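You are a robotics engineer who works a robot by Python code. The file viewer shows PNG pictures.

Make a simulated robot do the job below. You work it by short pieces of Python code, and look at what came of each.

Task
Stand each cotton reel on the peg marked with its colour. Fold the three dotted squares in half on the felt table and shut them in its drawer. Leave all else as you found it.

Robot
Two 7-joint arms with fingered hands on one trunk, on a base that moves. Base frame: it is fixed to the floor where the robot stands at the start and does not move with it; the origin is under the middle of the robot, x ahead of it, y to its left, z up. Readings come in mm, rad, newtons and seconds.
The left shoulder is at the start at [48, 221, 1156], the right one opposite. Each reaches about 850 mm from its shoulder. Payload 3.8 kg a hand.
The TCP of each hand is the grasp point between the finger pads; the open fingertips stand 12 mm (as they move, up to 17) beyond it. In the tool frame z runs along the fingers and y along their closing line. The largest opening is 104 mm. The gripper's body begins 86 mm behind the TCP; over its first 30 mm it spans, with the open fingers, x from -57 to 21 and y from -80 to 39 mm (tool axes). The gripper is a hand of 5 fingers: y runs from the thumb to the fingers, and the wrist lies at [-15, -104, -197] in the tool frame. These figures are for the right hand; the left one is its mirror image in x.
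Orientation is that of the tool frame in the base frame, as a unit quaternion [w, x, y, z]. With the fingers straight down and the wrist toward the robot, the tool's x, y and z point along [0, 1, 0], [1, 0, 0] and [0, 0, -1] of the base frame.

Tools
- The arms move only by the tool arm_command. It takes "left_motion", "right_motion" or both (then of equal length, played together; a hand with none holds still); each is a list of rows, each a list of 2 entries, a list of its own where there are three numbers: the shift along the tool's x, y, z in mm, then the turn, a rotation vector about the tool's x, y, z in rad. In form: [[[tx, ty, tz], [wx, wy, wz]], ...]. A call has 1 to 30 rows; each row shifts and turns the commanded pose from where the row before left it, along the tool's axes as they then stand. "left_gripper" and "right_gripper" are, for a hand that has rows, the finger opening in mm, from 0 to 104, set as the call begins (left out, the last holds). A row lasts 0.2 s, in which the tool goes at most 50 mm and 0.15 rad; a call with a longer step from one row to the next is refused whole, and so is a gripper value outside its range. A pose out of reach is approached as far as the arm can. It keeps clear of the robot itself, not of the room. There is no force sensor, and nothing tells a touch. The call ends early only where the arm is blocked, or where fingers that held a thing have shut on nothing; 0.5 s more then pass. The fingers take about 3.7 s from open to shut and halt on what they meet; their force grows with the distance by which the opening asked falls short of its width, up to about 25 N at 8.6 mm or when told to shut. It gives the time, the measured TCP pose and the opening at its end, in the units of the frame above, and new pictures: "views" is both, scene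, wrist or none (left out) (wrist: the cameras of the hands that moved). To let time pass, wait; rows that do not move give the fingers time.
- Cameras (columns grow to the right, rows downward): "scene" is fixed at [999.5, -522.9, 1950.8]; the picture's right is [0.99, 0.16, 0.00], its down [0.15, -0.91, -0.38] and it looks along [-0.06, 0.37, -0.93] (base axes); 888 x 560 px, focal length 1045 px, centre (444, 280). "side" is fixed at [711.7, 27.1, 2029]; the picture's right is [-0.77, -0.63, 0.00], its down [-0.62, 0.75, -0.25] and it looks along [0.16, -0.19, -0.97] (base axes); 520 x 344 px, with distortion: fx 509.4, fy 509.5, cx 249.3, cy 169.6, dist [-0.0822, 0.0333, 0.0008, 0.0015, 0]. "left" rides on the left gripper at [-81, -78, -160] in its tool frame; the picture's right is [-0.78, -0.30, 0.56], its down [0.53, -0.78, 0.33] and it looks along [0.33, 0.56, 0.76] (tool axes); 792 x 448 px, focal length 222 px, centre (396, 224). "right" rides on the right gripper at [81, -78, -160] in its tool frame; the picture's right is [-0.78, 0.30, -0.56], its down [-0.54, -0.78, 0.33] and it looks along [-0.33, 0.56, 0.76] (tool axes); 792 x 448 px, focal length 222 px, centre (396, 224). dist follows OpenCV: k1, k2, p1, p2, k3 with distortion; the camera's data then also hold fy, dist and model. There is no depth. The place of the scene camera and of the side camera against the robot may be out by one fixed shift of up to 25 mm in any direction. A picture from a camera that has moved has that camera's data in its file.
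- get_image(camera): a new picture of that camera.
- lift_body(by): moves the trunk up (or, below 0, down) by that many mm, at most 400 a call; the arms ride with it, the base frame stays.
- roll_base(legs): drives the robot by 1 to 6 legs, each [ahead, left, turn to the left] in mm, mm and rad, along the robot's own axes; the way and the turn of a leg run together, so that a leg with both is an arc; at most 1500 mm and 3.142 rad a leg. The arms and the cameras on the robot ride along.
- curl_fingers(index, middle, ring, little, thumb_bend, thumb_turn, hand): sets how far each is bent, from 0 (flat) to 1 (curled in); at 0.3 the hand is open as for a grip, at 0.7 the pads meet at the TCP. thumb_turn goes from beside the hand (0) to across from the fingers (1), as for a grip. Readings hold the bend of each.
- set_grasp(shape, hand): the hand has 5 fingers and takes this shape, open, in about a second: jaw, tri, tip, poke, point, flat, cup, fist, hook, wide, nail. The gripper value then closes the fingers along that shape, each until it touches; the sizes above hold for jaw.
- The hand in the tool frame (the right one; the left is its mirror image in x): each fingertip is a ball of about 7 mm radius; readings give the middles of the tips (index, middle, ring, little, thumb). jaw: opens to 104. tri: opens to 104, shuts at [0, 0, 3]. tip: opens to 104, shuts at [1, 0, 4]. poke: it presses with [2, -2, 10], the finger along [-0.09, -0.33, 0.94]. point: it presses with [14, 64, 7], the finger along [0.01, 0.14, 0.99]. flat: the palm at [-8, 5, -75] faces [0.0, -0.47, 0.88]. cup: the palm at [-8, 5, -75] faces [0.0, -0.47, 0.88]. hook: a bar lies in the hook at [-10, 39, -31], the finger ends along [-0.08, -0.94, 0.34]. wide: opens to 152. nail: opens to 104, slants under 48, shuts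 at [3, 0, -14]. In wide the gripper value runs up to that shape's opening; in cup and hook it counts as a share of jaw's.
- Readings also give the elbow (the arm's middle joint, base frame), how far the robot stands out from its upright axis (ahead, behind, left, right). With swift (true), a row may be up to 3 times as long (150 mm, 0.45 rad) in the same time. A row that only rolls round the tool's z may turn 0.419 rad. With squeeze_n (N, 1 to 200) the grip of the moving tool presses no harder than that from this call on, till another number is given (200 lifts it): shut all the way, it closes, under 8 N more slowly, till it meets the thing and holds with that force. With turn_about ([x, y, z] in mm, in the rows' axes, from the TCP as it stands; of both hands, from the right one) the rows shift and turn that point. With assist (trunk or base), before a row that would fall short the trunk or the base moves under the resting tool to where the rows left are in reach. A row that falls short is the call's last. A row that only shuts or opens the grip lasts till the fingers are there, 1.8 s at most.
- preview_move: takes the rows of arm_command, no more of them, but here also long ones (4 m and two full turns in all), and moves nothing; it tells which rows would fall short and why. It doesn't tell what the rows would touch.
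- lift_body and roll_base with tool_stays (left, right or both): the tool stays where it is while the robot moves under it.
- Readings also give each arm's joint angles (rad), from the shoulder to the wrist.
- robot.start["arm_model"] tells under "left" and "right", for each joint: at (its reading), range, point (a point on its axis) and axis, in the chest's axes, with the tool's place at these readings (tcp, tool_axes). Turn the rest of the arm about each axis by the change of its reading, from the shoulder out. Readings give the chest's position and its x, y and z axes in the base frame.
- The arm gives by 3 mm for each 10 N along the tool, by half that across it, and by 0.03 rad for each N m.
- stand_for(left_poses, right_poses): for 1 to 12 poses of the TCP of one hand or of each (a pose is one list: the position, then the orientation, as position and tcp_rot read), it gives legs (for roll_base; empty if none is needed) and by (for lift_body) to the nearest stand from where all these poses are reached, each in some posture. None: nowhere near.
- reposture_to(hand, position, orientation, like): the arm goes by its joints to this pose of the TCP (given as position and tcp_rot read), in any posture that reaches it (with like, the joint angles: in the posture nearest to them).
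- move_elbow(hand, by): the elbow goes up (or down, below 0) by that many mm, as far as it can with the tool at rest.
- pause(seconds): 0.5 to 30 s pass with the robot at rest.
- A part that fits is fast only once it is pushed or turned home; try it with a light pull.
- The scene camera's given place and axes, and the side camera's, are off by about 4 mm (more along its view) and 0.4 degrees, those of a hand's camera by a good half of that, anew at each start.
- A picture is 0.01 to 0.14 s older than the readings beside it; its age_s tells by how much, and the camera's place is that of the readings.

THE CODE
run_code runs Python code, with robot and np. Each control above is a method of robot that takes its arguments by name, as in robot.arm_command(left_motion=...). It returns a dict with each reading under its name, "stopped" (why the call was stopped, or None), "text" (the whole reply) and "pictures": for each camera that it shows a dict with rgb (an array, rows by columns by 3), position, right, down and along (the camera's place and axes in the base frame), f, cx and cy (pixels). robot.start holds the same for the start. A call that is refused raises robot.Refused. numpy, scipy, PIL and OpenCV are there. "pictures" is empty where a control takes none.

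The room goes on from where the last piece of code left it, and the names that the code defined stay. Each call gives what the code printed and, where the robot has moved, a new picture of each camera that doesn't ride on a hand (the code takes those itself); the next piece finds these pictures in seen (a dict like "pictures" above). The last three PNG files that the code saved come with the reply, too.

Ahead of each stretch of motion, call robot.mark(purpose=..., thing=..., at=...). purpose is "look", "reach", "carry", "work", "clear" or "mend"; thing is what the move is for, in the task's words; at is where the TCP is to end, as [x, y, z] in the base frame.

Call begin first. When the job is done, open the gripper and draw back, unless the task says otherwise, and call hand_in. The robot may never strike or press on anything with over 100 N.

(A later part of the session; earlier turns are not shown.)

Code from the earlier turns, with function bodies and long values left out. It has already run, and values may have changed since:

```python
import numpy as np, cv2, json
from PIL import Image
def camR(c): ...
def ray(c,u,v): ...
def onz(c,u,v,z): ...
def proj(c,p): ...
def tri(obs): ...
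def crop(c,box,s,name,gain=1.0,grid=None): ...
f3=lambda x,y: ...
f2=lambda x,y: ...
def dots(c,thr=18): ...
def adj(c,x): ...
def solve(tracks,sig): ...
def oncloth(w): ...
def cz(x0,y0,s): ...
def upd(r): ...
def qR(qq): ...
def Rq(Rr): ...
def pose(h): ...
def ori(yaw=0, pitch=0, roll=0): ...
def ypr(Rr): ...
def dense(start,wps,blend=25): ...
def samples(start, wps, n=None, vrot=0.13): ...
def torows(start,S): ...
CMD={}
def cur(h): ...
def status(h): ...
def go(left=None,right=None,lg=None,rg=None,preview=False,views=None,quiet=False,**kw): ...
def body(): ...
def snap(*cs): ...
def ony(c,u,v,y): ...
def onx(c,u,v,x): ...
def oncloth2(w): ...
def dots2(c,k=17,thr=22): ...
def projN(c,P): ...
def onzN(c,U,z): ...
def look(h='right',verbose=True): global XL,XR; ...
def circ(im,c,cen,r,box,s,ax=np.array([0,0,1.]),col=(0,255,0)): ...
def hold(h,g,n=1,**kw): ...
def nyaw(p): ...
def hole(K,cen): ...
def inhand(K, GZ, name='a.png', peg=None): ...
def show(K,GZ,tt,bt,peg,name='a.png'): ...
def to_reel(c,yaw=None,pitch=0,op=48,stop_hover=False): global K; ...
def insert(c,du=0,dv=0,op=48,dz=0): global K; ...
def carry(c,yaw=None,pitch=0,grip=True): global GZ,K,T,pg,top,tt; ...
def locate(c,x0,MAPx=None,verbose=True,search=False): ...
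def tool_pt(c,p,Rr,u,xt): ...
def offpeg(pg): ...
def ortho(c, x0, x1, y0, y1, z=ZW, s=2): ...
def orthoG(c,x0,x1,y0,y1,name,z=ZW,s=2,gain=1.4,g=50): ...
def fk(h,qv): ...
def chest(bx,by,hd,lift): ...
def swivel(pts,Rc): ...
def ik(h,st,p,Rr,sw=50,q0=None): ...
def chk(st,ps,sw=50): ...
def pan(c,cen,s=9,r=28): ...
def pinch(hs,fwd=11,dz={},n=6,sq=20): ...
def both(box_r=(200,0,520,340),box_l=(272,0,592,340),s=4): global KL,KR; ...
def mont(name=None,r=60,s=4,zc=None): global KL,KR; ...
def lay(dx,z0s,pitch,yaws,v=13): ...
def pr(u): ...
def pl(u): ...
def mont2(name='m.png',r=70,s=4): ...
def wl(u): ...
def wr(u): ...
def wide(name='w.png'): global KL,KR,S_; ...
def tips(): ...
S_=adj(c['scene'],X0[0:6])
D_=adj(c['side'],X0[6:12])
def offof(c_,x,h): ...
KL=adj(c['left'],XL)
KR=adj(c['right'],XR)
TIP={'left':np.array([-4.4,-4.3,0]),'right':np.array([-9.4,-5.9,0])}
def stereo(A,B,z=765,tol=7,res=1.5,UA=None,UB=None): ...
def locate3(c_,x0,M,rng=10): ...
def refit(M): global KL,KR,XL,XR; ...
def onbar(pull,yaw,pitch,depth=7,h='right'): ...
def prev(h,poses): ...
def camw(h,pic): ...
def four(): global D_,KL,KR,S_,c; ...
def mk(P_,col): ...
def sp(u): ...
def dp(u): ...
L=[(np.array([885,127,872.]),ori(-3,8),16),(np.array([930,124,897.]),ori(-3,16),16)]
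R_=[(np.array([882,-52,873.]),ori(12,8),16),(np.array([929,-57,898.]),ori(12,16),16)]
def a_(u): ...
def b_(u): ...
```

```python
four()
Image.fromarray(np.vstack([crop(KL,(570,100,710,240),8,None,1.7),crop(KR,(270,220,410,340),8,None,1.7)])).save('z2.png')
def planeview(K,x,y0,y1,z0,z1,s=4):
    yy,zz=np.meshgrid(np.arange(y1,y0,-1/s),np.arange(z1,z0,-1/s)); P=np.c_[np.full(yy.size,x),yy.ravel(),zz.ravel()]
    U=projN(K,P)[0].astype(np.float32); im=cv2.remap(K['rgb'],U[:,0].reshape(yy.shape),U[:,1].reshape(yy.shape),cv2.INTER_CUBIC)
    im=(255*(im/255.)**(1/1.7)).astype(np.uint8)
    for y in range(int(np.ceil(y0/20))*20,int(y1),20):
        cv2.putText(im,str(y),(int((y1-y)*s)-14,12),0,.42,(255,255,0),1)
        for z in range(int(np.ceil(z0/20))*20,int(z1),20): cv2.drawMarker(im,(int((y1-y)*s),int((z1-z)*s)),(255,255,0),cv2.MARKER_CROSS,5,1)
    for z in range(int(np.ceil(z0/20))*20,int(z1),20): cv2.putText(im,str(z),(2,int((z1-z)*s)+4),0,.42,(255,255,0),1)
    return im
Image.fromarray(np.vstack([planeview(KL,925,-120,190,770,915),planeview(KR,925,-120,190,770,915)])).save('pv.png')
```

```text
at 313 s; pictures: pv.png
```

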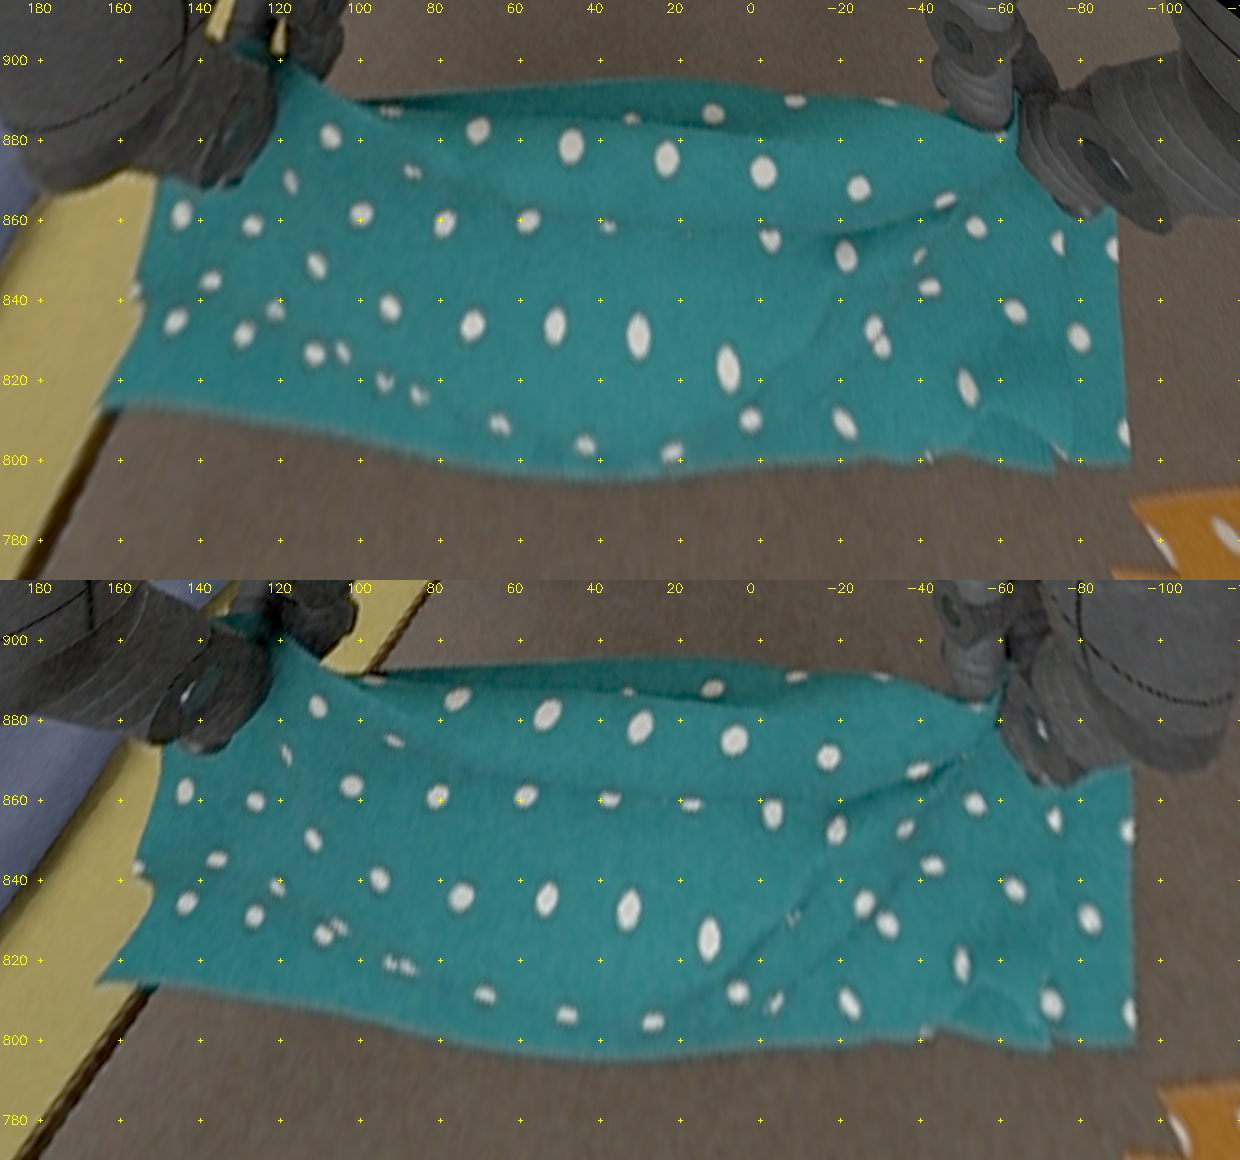

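```python
pairs=[((331,136),(318,706)),((478,130),(457,698)),((571,145),(547,714)),((666,158),(640,727)),((763,171),(734,740)),((858,188),(828,756)),((945,200),(918,770)),
((291,181),(287,753)),((413,172),(395,740)),
((181,214),(185,791)),((253,225),(255,801)),((361,214),(352,786)),((444,222),(438,796)),((528,220),(526,796)),((608,226),(610,799)),((770,240),(773,814)),((846,256),(837,830)),((920,257),(905,829)),((976,227),(975,803)),((1058,242),(1054,818)),
((211,281),(217,860)),((317,265),(313,839)),((390,307),(379,879)),((472,325),(461,897)),((555,325),(547,899)),((638,335),(628,909)),((728,368),(709,939)),((930,287),(933,865)),((1015,311),(1015,889)),((873,327),(864,903)),((882,345),(888,924)),((967,387),(962,964)),((845,423),(849,1002)),((750,419),(738,992)),
((176,321),(187,902)),((244,334),(254,916)),((315,353),(324,934)),((500,424),(485,994)),((585,445),(567,1015)),((672,452),(653,1021)),((104,410),(98,981)),((1054,472),(1050,1050)),((1130,465),(1136,1048))]
for a,b in pairs:
    Pa=np.array([925,190-a[0]/4,915-a[1]/4]); Pb=np.array([925,190-b[0]/4,915-(b[1]-580)/4])
    p,e=tri([(KL,*proj(KL,Pa)[:2]),(KR,*proj(KR,Pb)[:2])]); print(a,p.round(0),e[0])
```

```text
(331, 136) [915. 102. 894.] 0.4
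(478, 130) [913.  68. 899.] 0.5
(571, 145) [912.  48. 896.] 0.4
(666, 158) [912.  27. 893.] 0.3
(763, 171) [912.   5. 890.] 0.3
(858, 188) [912. -16. 886.] 0.4
(945, 200) [914. -37. 881.] 0.3
(291, 181) [920. 114. 877.] 0.4
(413, 172) [913.  83. 888.] 0.4
(181, 214) [926. 146. 860.] 0.3
(253, 225) [925. 126. 859.] 0.3
(361, 214) [918.  97. 872.] 0.3
(444, 222) [921.  78. 866.] 0.3
(528, 220) [923.  58. 863.] 0.2
(608, 226) [925.  38. 859.] 0.5
(770, 240) [927.  -3. 854.] 0.5
(846, 256) [921. -19. 858.] 0.3
(920, 257) [919. -35. 861.] 0.3
(976, 227) [925. -54. 859.] 0.3
(1058, 242) [924. -73. 857.] 0.2
(211, 281) [928. 139. 840.] 0.2
(317, 265) [921. 109. 855.] 0.3
(390, 307) [918.  90. 851.] 0.2
(472, 325) [918.  71. 845.] 0.2
(555, 325) [920.  51. 842.] 0.2
(638, 335) [920.  31. 841.] 0.2
(728, 368) [916.  11. 839.] 0.1
(930, 287) [927. -44. 841.] 0.2
(1015, 311) [925. -64. 837.] 0.1
(873, 327) [921. -25. 840.] 0.1
(882, 345) [928. -33. 824.] 0.2
(967, 387) [923. -50. 822.] 0.1
(845, 423) [927. -22. 806.] 0.2
(750, 419) [919.   5. 821.] 0.1
(176, 321) [932. 152. 823.] 0.2
(244, 334) [932. 133. 821.] 0.2
(315, 353) [931. 114. 818.] 0.2
(500, 424) [916.  64. 826.] 0.2
(585, 445) [915.  44. 822.] 0.1
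(672, 452) [916.  24. 821.] 0.2
(104, 410) [919. 157. 825.] 0.2
(1054, 472) [923. -72. 800.] 0.0
(1130, 465) [927. -96. 794.] 0.1
at 313 s; pictures: none, as the robot has not moved
```

```python
def duo(path,yc_half,yl=-6,yr=12,dx=0):
    # path: (x,ycentre,z,pitch,speed) in world; hands at ycentre +- half
    return dict(left=[(np.array([x-dx,y+yc_half,z])-TIP['left'],ori(yl,pt),v) for x,y,z,pt,v in path],right=[(np.array([x+dx,y-yc_half,z+1.3])-TIP['right'],ori(yr,pt),v) for x,y,z,pt,v in path])
wL=pose('left')[0]+TIP['left']; wR=pose('right')[0]+TIP['right']; half=np.linalg.norm((wL-wR)[:2])/2; print(wL,wR,half)
robot.mark(purpose='carry',thing='teal dotted square',at=[662,-327,680])
A=duo([(900,5,905,12,18),(830,-110,903,6,30),(786,-205,885,2,28),(777,-235,845,0,20),(777,-237,800,0,16)],half,dx=2)
B=duo([(776,-237,774,0,13),(764,-237,751,0,13),(734,-237,721,0,13),(695,-237,693,0,13),(672,-237,682,0,12),(660,-237,678,0,10)],half,dx=2)
r=go(left=A['left']+B['left'],right=A['right']+B['right'],preview=True)
if 'fall short' not in r['text']:
    r=go(**A); four()
    Image.fromarray(np.vstack([crop(KL,(250,30,792,400),2.3,None,1.7),crop(KR,(0,30,542,400),2.3,None,1.7)])).save('w.png')
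    print(go(**B,preview=True)['text'][:60])
```

```text
[928.5 126.6 897.7] [925.  -58.9 898.7] 92.78474522900311
31 rows; every row is in reach
left fingertips at the last pose, as now bent (base frame): [[671.0, -158.0, 678.0], [673.0, -139.0, 677.0], [667.0, -122.0, 748.0], [669.0, -110.0, 752.0], [659.0, -146.0, 678.0]]
right fingertips at the last pose, as now bent (base frame): [[674.0, -319.0, 679.0], [679.0, -336.0, 678.0], [677.0, -353.0, 748.0], [679.0, -364.0, 753.0], [665.0, -329.0, 678.0]]
left: [ 777.7 -147.8  800. ] ypr [-6.   0.1 -0.1] gap 0.0 elbow [487.  142.1 938. ] q [0.675, 0.175, -0.951, 1.648, 0.072, -1.408, 0.871] err [ 0.4 -0.3  0. ]
right: [ 783.2 -327.3  800.4] ypr [11.9  0.   0.2] gap 0.0 elbow [ 398.3 -523.9  975. ] q [0.387, 0.792, -0.501, 1.894, 0.583, -1.1, 0.415] err [-0.   0.1 -0.9]
15 rows; every row is in reach
left fingertips at the last pose, as now bent (base frame): [[661.0, -158.0, 674.0], [663.0, -139.0, 673.0], [658.0, -122.0, 744.0], [660.0, -110.0, 748.0], [650.0, -146.0, 674.0]]
right fingertips at the last pose, as now bent (base frame): [[665.0, -319.0, 676.0], [669.0, -335.0, 675.0], [668.0, -352.0, 745.0], [669.0, -364.0, 750.0], [656.0, -329.0, 675.0]]
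every row is in reach
left fingertips at the last pose, as n
at 317 s; pictures: scene, side, w.png
```

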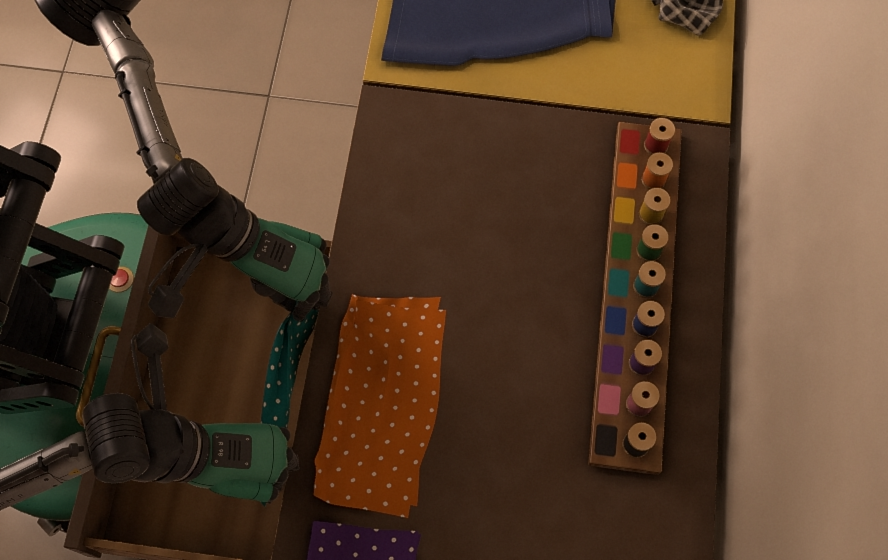

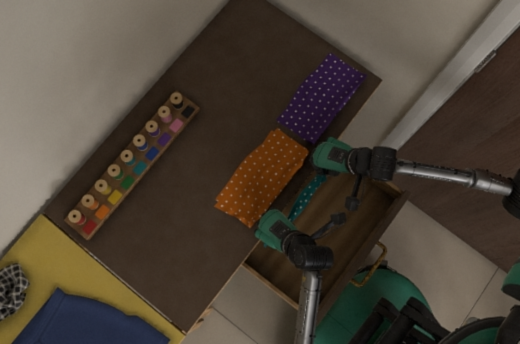

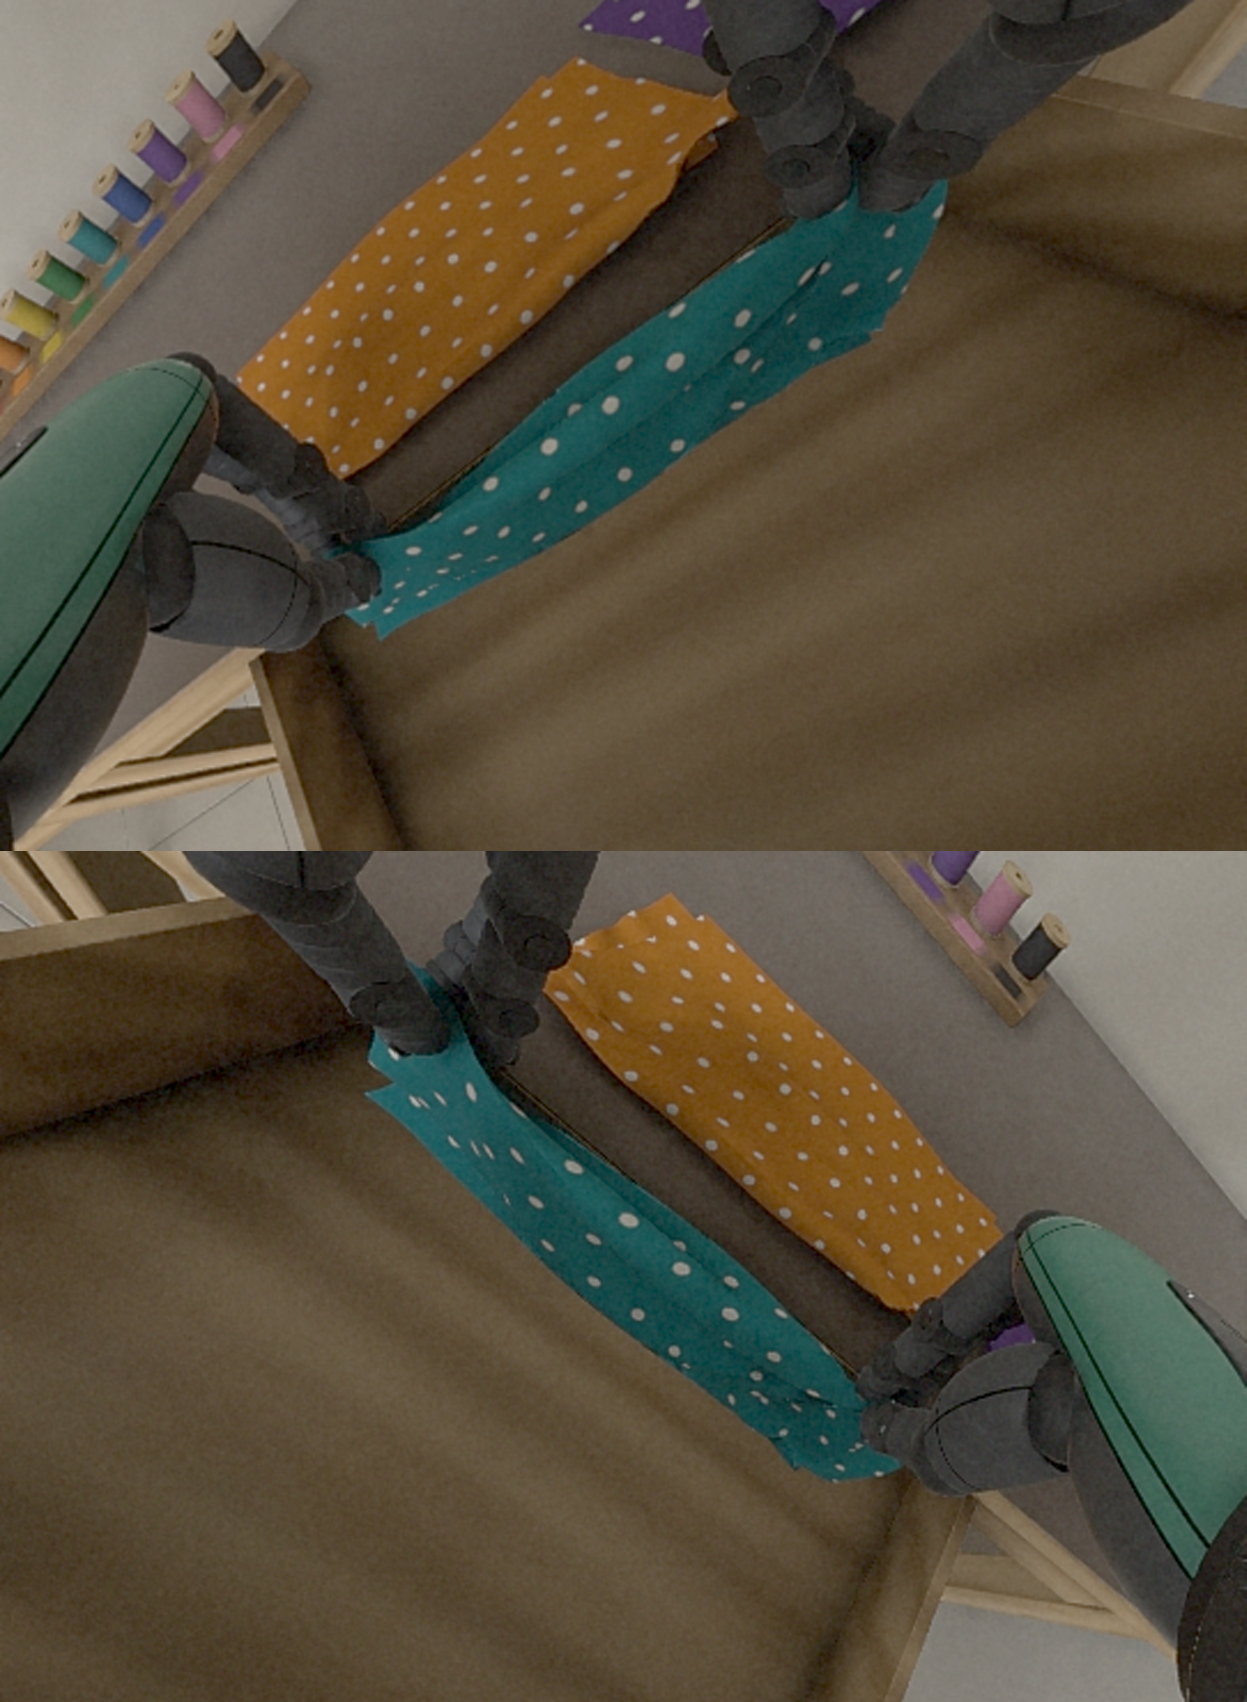

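```python
r=go(**B); tips(); four()
Image.fromarray(np.vstack([crop(KL,(250,30,792,400),2.3,None,1.9),crop(KR,(0,30,542,400),2.3,None,1.9)])).save('w.png')
def dmap(name,z=663,ks=None): Image.fromarray(np.vstack([orthoG(K,560,820,-450,-20,None,s=2.4,g=20,z=z,gain=1.9) for K in(ks or(S_,D_))])).save(name)
dmap('dm.png',663,(S_,KL,KR))
```

```text
left: [ 660.6 -147.7  677.8] ypr [-6.   0.1 -0.2] gap 0.0 elbow [406.9 170.1 901. ] q [0.386, 0.279, -1.134, 1.709, -0.206, -1.251, 1.117] err [ 0.3 -0.2 -0.2]
right: [ 666.5 -326.6  679.1] ypr [11.8  0.1  0.1] gap 0.0 elbow [ 301.1 -534.1  967.8] q [-0.08, 0.838, -0.48, 1.972, 0.258, -0.787, 0.595] err [ 0.3  0.8 -0.2]
left [ 660.6 -147.7  677.8] 0.0 [[659.1, -154.9, 674.2], [661.1, -135.5, 672.1], [647.0, -143.0, 674.3]]
right [ 666.5 -326.6  679.1] 0.0 [[660.7, -320.9, 676.6], [664.9, -337.5, 675.5], [651.0, -331.6, 675.6]]
at 321 s; pictures: scene, side, w.png, dm.png
```

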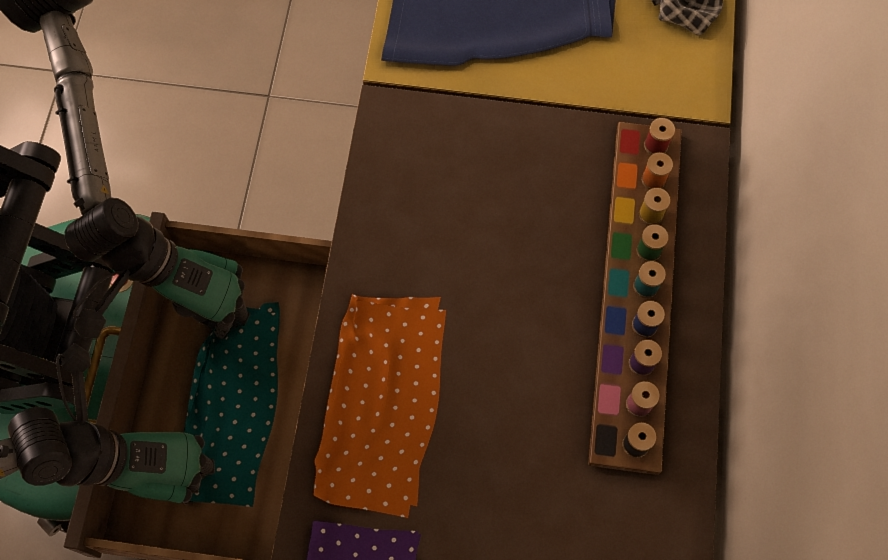

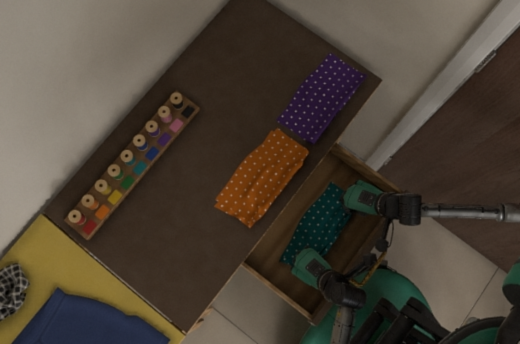

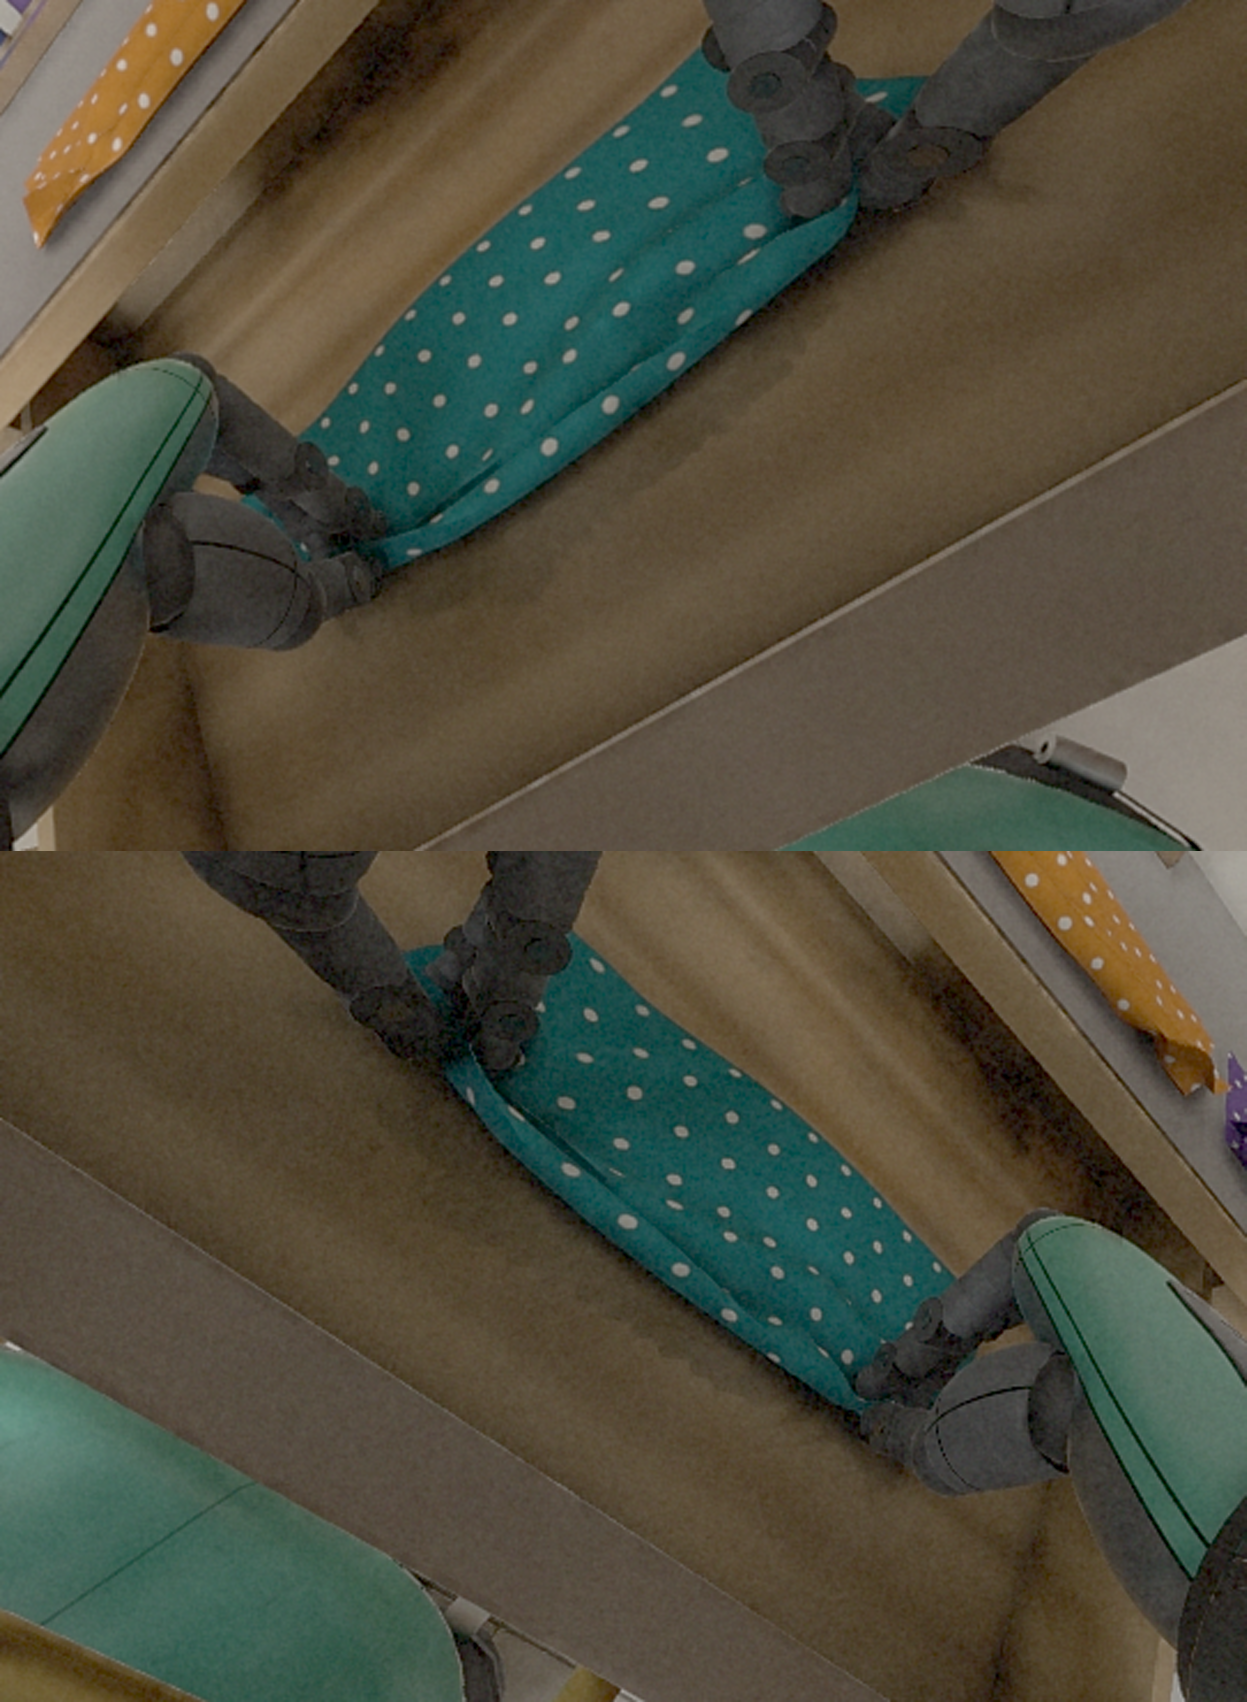

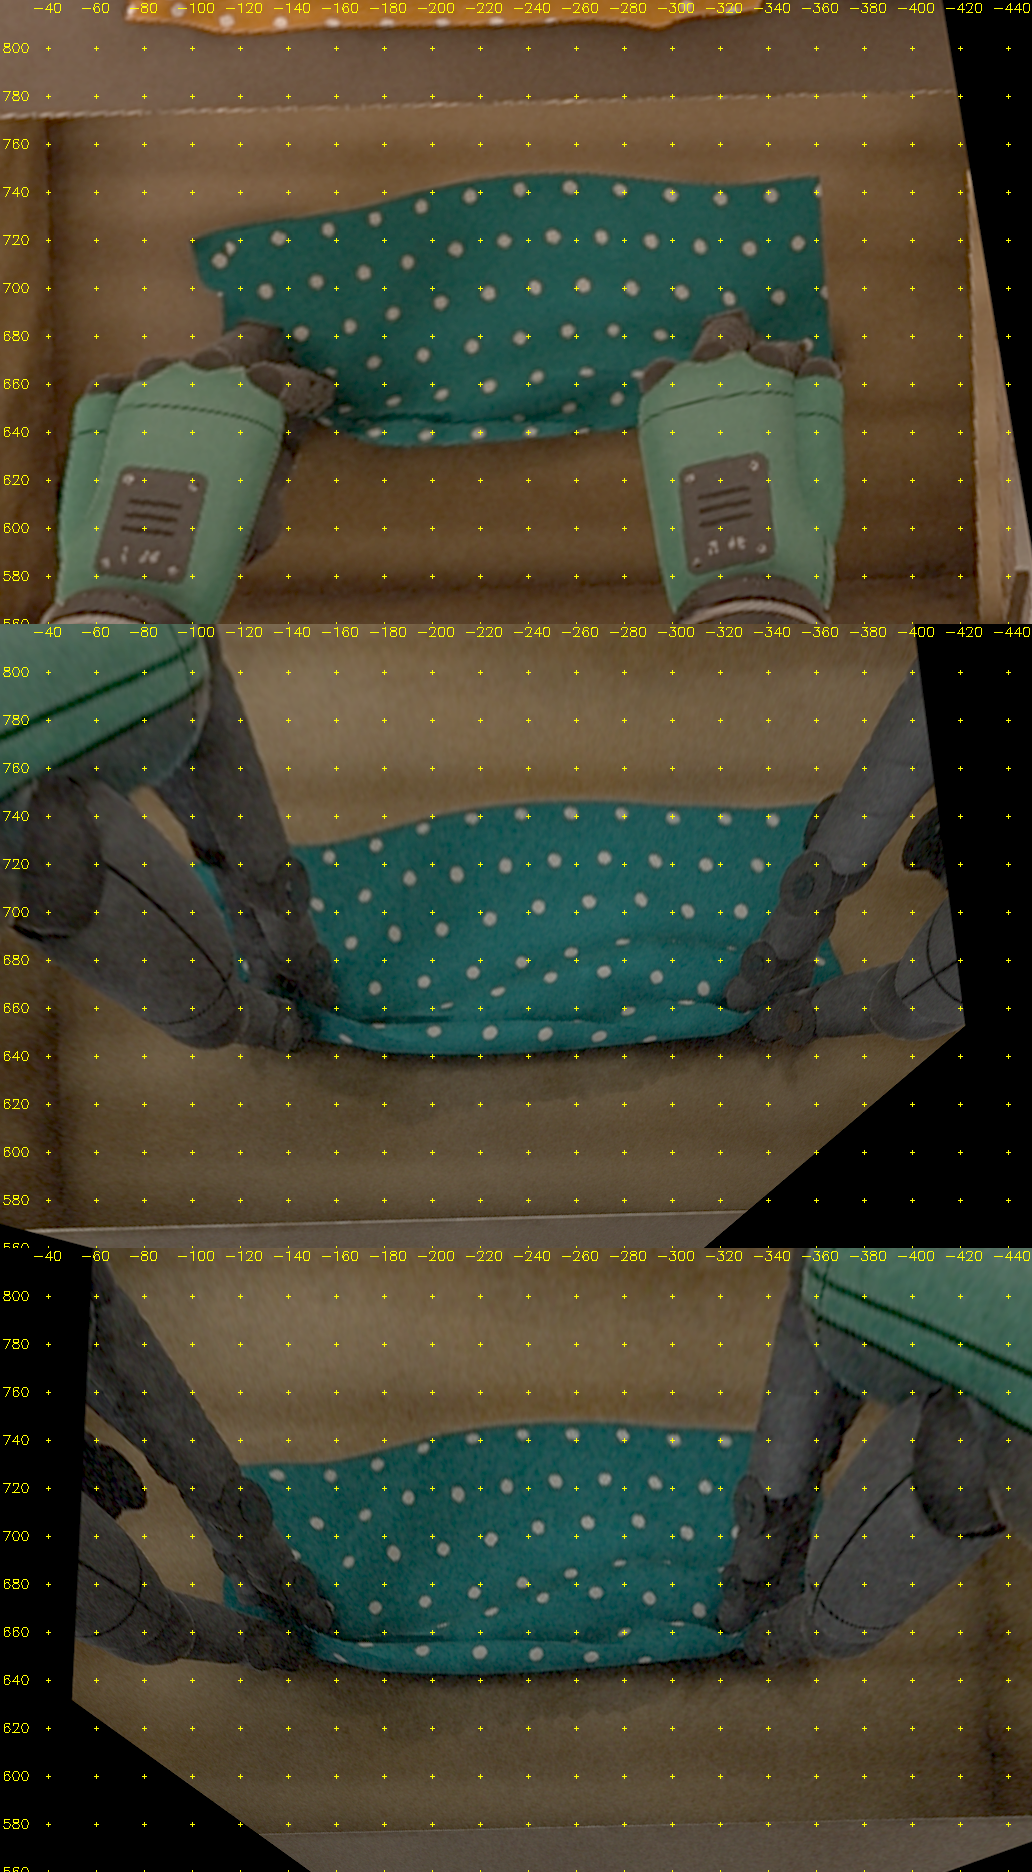

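```python
robot.mark(purpose='clear',thing='teal dotted square',at=[660,-327,740])
A=duo([(656,-237,677,0,1.4),(639,-237,677,-5,5),(641,-237,700,-5,12),(660,-236,750,-2,24)],half,dx=2)
r=go(**A,preview=True)
tl=np.array([826,-137,797.])-TIP['left']; tr=np.array([831,-321,799.])-TIP['right']
B=dict(left=[(tl+[-80,-3,4],ori(-6,0),32),(tl+[-15,0,8],None,28),(tl,None,12)],right=[(tr+[-80,-3,4],ori(12,0),32),(tr+[-15,0,8],None,28),(tr,None,12)])
r=go(left=A['left']+B['left'],right=A['right']+B['right'],preview=True)
if 'fall short' not in r['text']:
    go(**A,lg=18,rg=18,quiet=True)
    robot.mark(purpose='reach',thing='orange dotted square',at=[835,-319,772])
    go(**B,lg=28,rg=28); tips(); four()
    Image.fromarray(np.vstack([crop(KL,(300,40,720,330),3,None,1.7),crop(KR,(72,40,492,330),3,None,1.7)])).save('w.png')
    Image.fromarray(np.vstack([orthoG(K,780,960,-380,-80,None,s=3.4,g=20,z=768) for K in(S_,KL,KR)])).save('m.png')
    dmap('dm.png',665)
```

```text
11 rows; every row is in reach
left fingertips at the last pose, as now bent (base frame): [[661.0, -157.0, 746.0], [663.0, -138.0, 745.0], [661.0, -122.0, 816.0], [662.0, -110.0, 820.0], [650.0, -145.0, 747.0]]
right fingertips at the last pose, as now bent (base frame): [[664.0, -318.0, 748.0], [669.0, -335.0, 747.0], [670.0, -351.0, 817.0], [671.0, -363.0, 822.0], [655.0, -328.0, 747.0]]
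18 rows; every row is in reach
left fingertips at the last pose, as now bent (base frame): [[829.0, -151.0, 793.0], [831.0, -132.0, 792.0], [826.0, -115.0, 863.0], [827.0, -104.0, 867.0], [818.0, -140.0, 793.0]]
right fingertips at the last pose, as now bent (base frame): [[834.0, -311.0, 796.0], [838.0, -327.0, 795.0], [837.0, -344.0, 865.0], [838.0, -356.0, 869.0], [825.0, -321.0, 795.0]]
left: [ 828.5 -141.   797.4] ypr [-6.1 -0.1  0.2] gap 28.2 elbow [506.  124.9 951. ] q [0.752, 0.113, -0.888, 1.45, 0.108, -1.316, 0.782] err [ 0.2 -0.7  0.4]
right: [ 834.7 -318.7  798.6] ypr [11.8 -0.1  0.1] gap 28.5 elbow [ 438.2 -493.   968. ] q [0.546, 0.66, -0.546, 1.684, 0.581, -1.107, 0.326] err [-0.5 -0.  -0.4]
left [ 828.5 -141.   797.4] 28.2 [[845.8, -148.6, 793.5], [848.8, -130.8, 793.5], [803.6, -135.2, 793.8]]
right [ 834.7 -318.7  798.6] 28.5 [[849.3, -307.4, 795.4], [853.5, -325.5, 794.4], [809.0, -325.2, 795.9]]
at 325 s; pictures: scene, side, w.png, m.png, dm.png
```

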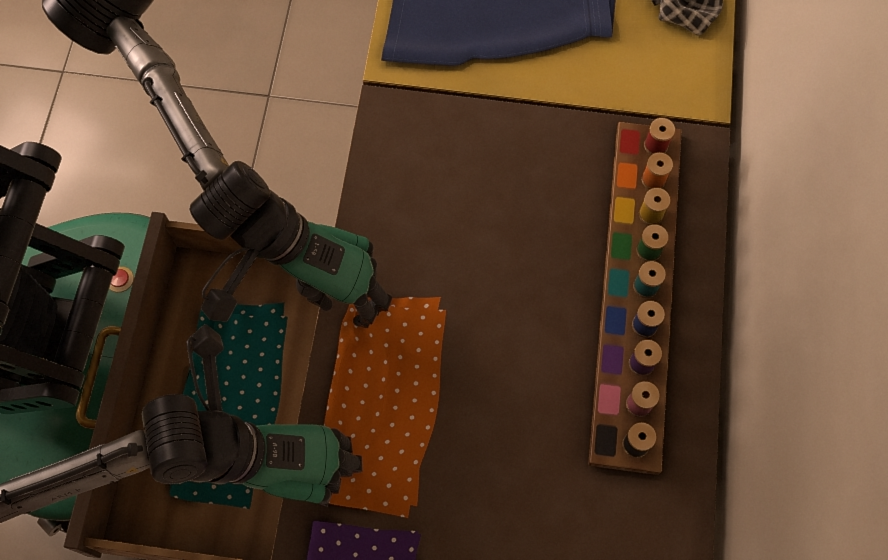

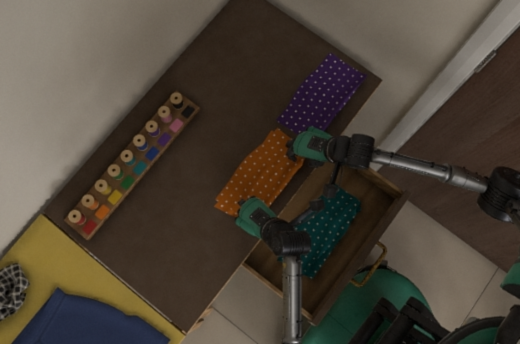

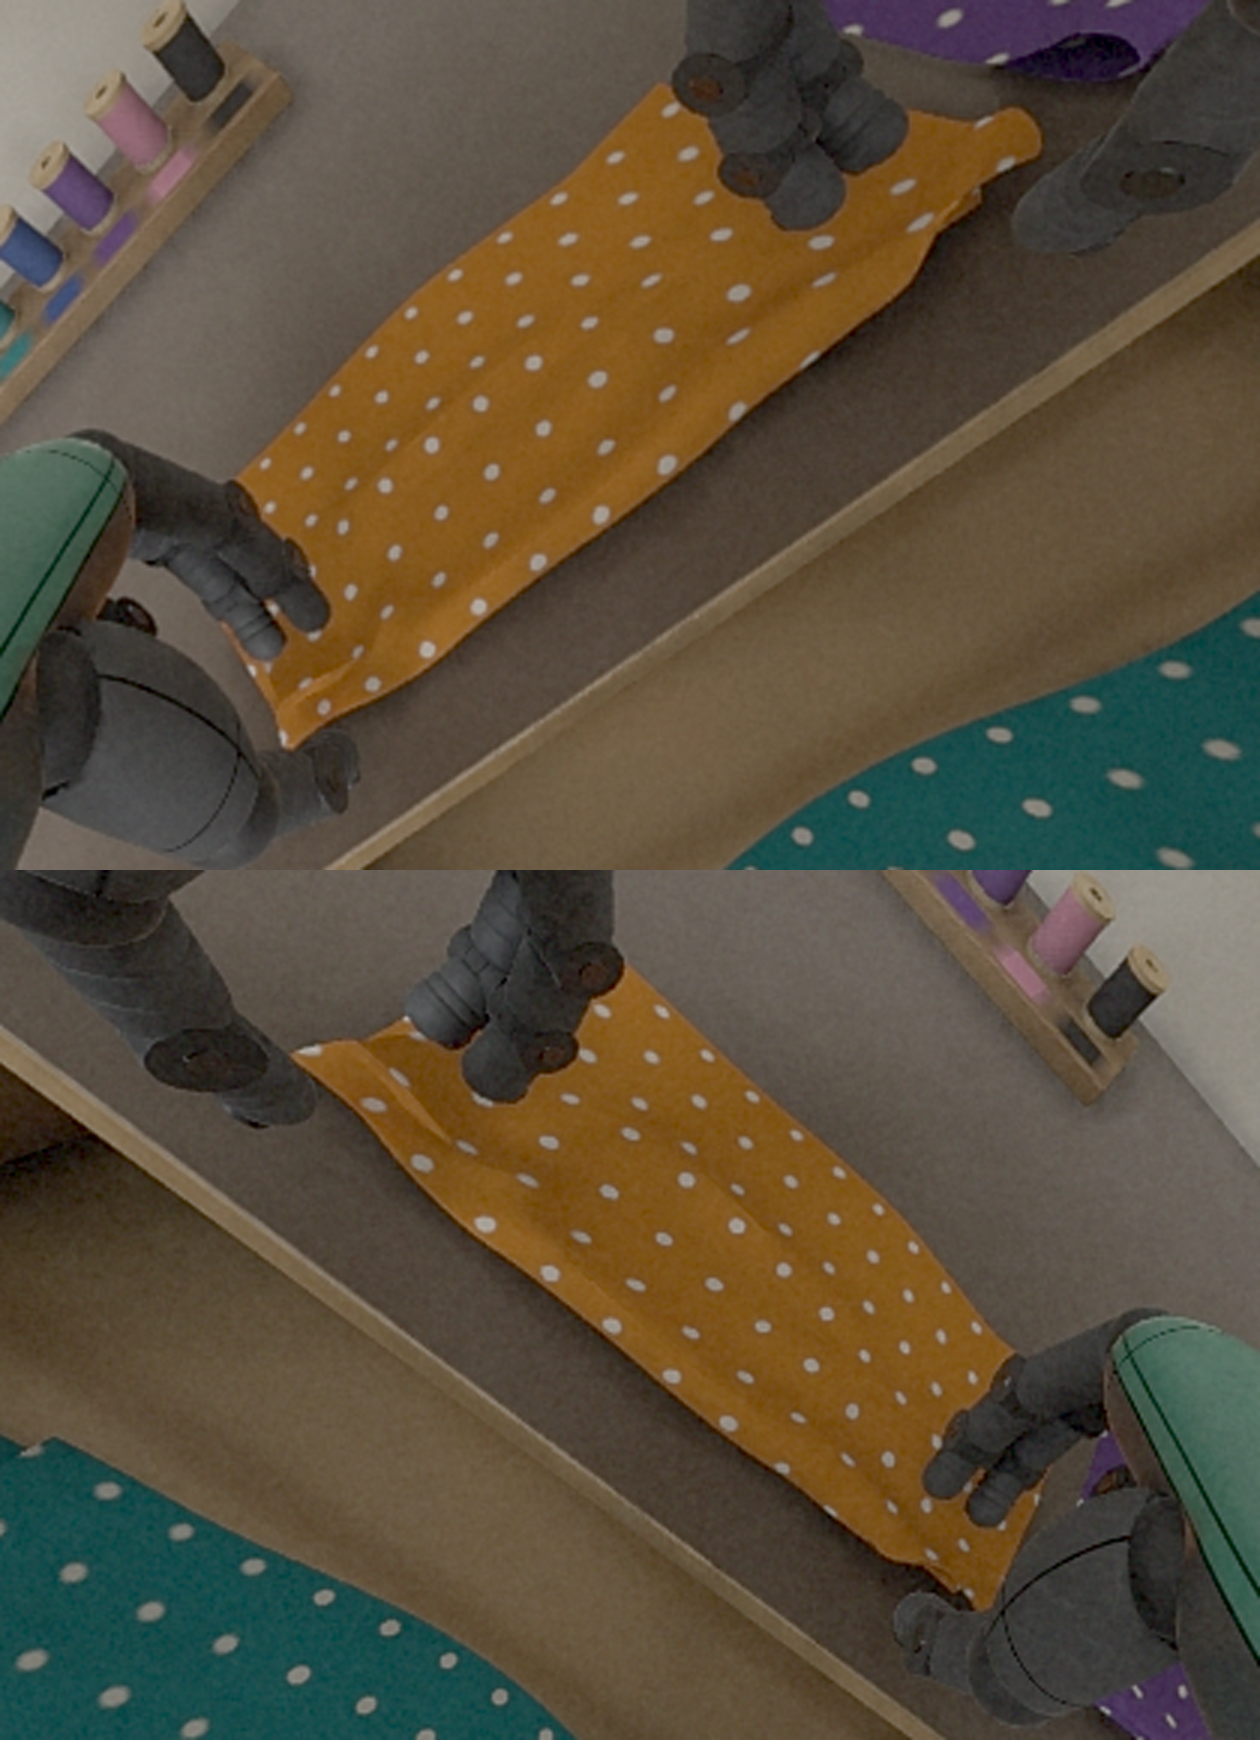

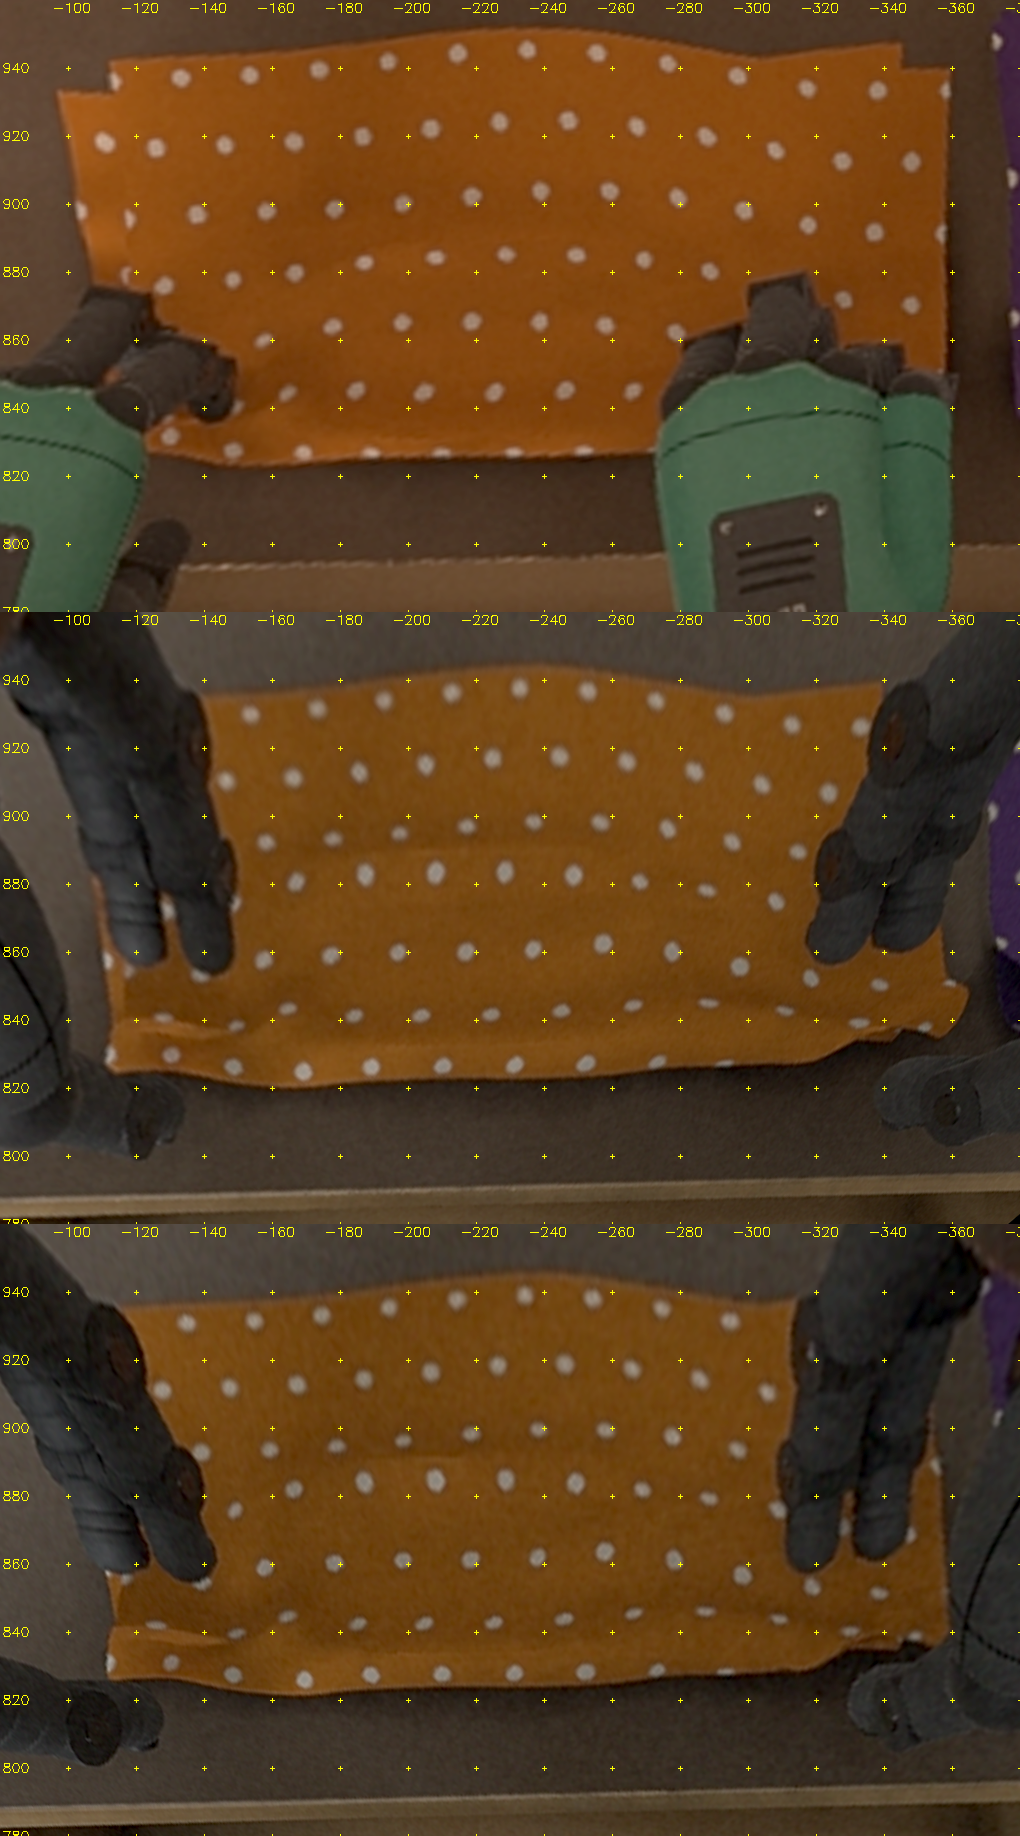

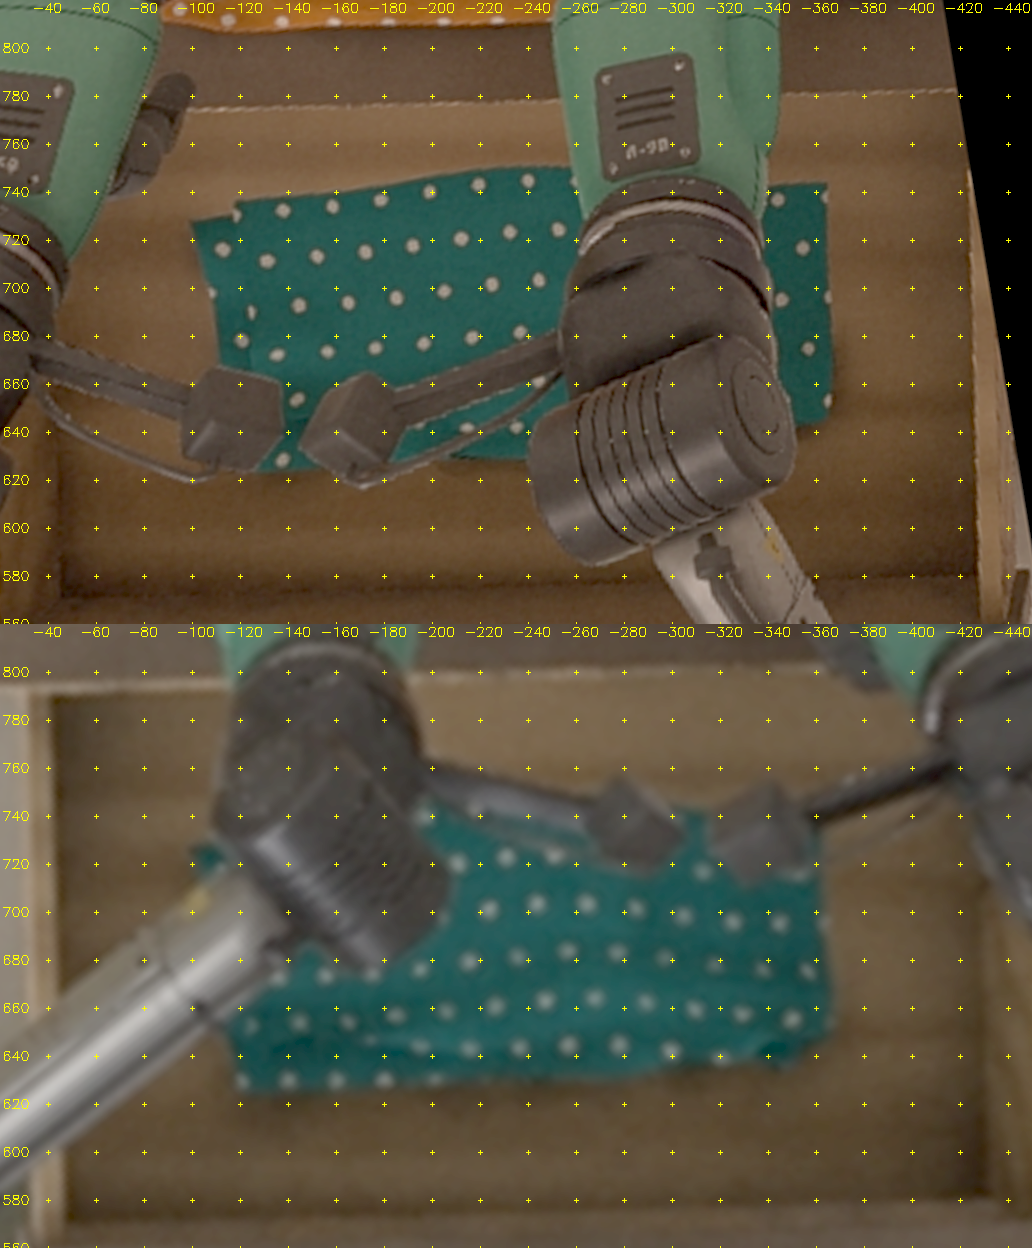

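```python
CMD.clear()
tl=np.array([828,-136,0.])-TIP['left']; tr=np.array([835,-322,0.])-TIP['right']
r=go(left=[(tl+[0,0,778],ori(-8,0.5),10),(tl+[0,0,770.6],None,4)],right=[(tr+[0,0,779],ori(13,0.5),10),(tr+[0,0,772.2],None,4)]); tips()
dl=np.array([.99,-0.14,0]); dr=np.array([.975,.22,0])
r=go(left=[(cur('left')[0]+13*dl,None,2.6)],right=[(cur('right')[0]+13*dr,None,2.6)],lg=0,rg=0,squeeze_n=9); tips()
robot.mark(purpose='carry',thing='orange dotted square',at=[860,-318,900])
r=go(left=[(cur('left')[0]+[1,0,14],None,5),(cur('left')[0]+[6,0,44],None,12)],right=[(cur('right')[0]+[1,0,14],None,5),(cur('right')[0]+[6,0,44],None,12)]); tips(); four()
Image.fromarray(np.vstack([crop(KL,(300,20,720,330),3,None,1.7),crop(KR,(72,20,492,330),3,None,1.7)])).save('w.png')
```

```text
left: [ 830.7 -139.3  771.9] ypr [-7.9  0.6 -0. ] gap 28.5 elbow [502.9 129.7 949. ] q [0.738, 0.131, -0.915, 1.4, 0.117, -1.218, 0.778] err [ 0.4 -0.   1.3]
right: [ 839.8 -319.   773.3] ypr [13.1  0.6  0. ] gap 28.5 elbow [ 436.9 -487.9  963.1] q [0.534, 0.637, -0.564, 1.609, 0.579, -1.021, 0.279] err [0.6 0.7 1.1]
left [ 830.7 -139.3  771.9] 28.5 [[847.7, -147.6, 768.3], [851.2, -129.9, 768.2], [805.9, -132.8, 768.1]]
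right [ 839.8 -319.   773.3] 28.5 [[854.1, -307.3, 770.3], [858.8, -325.3, 769.3], [814.2, -326.0, 770.4]]
left: [ 842.7 -141.2  773.1] ypr [-8.   0.6 -0. ] gap 0.0 elbow [509.1 123.2 953.9] q [0.766, 0.106, -0.908, 1.34, 0.129, -1.197, 0.761] err [-0.4 -0.1  2.5]
right: [ 852.  -316.   774.3] ypr [13.   0.6  0. ] gap 0.0 elbow [ 447.9 -479.8  963. ] q [0.574, 0.606, -0.574, 1.555, 0.579, -1.019, 0.262] err [0.1 0.8 2.1]
left [ 842.7 -141.2  773.1] 0.0 [[840.5, -146.8, 769.6], [845.0, -129.7, 768.3], [832.7, -136.7, 769.1]]
right [ 852.  -316.   774.3] 0.0 [[847.5, -307.8, 770.0], [853.0, -326.1, 769.4], [837.1, -321.0, 770.5]]
left: [ 849.  -141.   814.8] ypr [-7.9  0.5  0. ] gap 0.0 elbow [519.9 123.  962.8] q [0.812, 0.105, -0.873, 1.401, 0.162, -1.293, 0.728] err [-0.1  0.1  0.2]
right: [ 858.4 -317.   816.2] ypr [13.   0.6  0. ] gap 0.0 elbow [ 458. -484.  973.] q [0.628, 0.623, -0.55, 1.611, 0.616, -1.121, 0.264] err [ 0.5 -0.2  0. ]
left [ 849.  -141.   814.8] 0.0 [[846.2, -147.1, 811.6], [852.5, -129.3, 809.0], [841.0, -137.0, 811.1]]
right [ 858.4 -317.   816.2] 0.0 [[852.7, -310.6, 813.9], [856.8, -327.1, 813.1], [842.7, -322.5, 811.5]]
at 330 s; pictures: scene, side, w.png
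```

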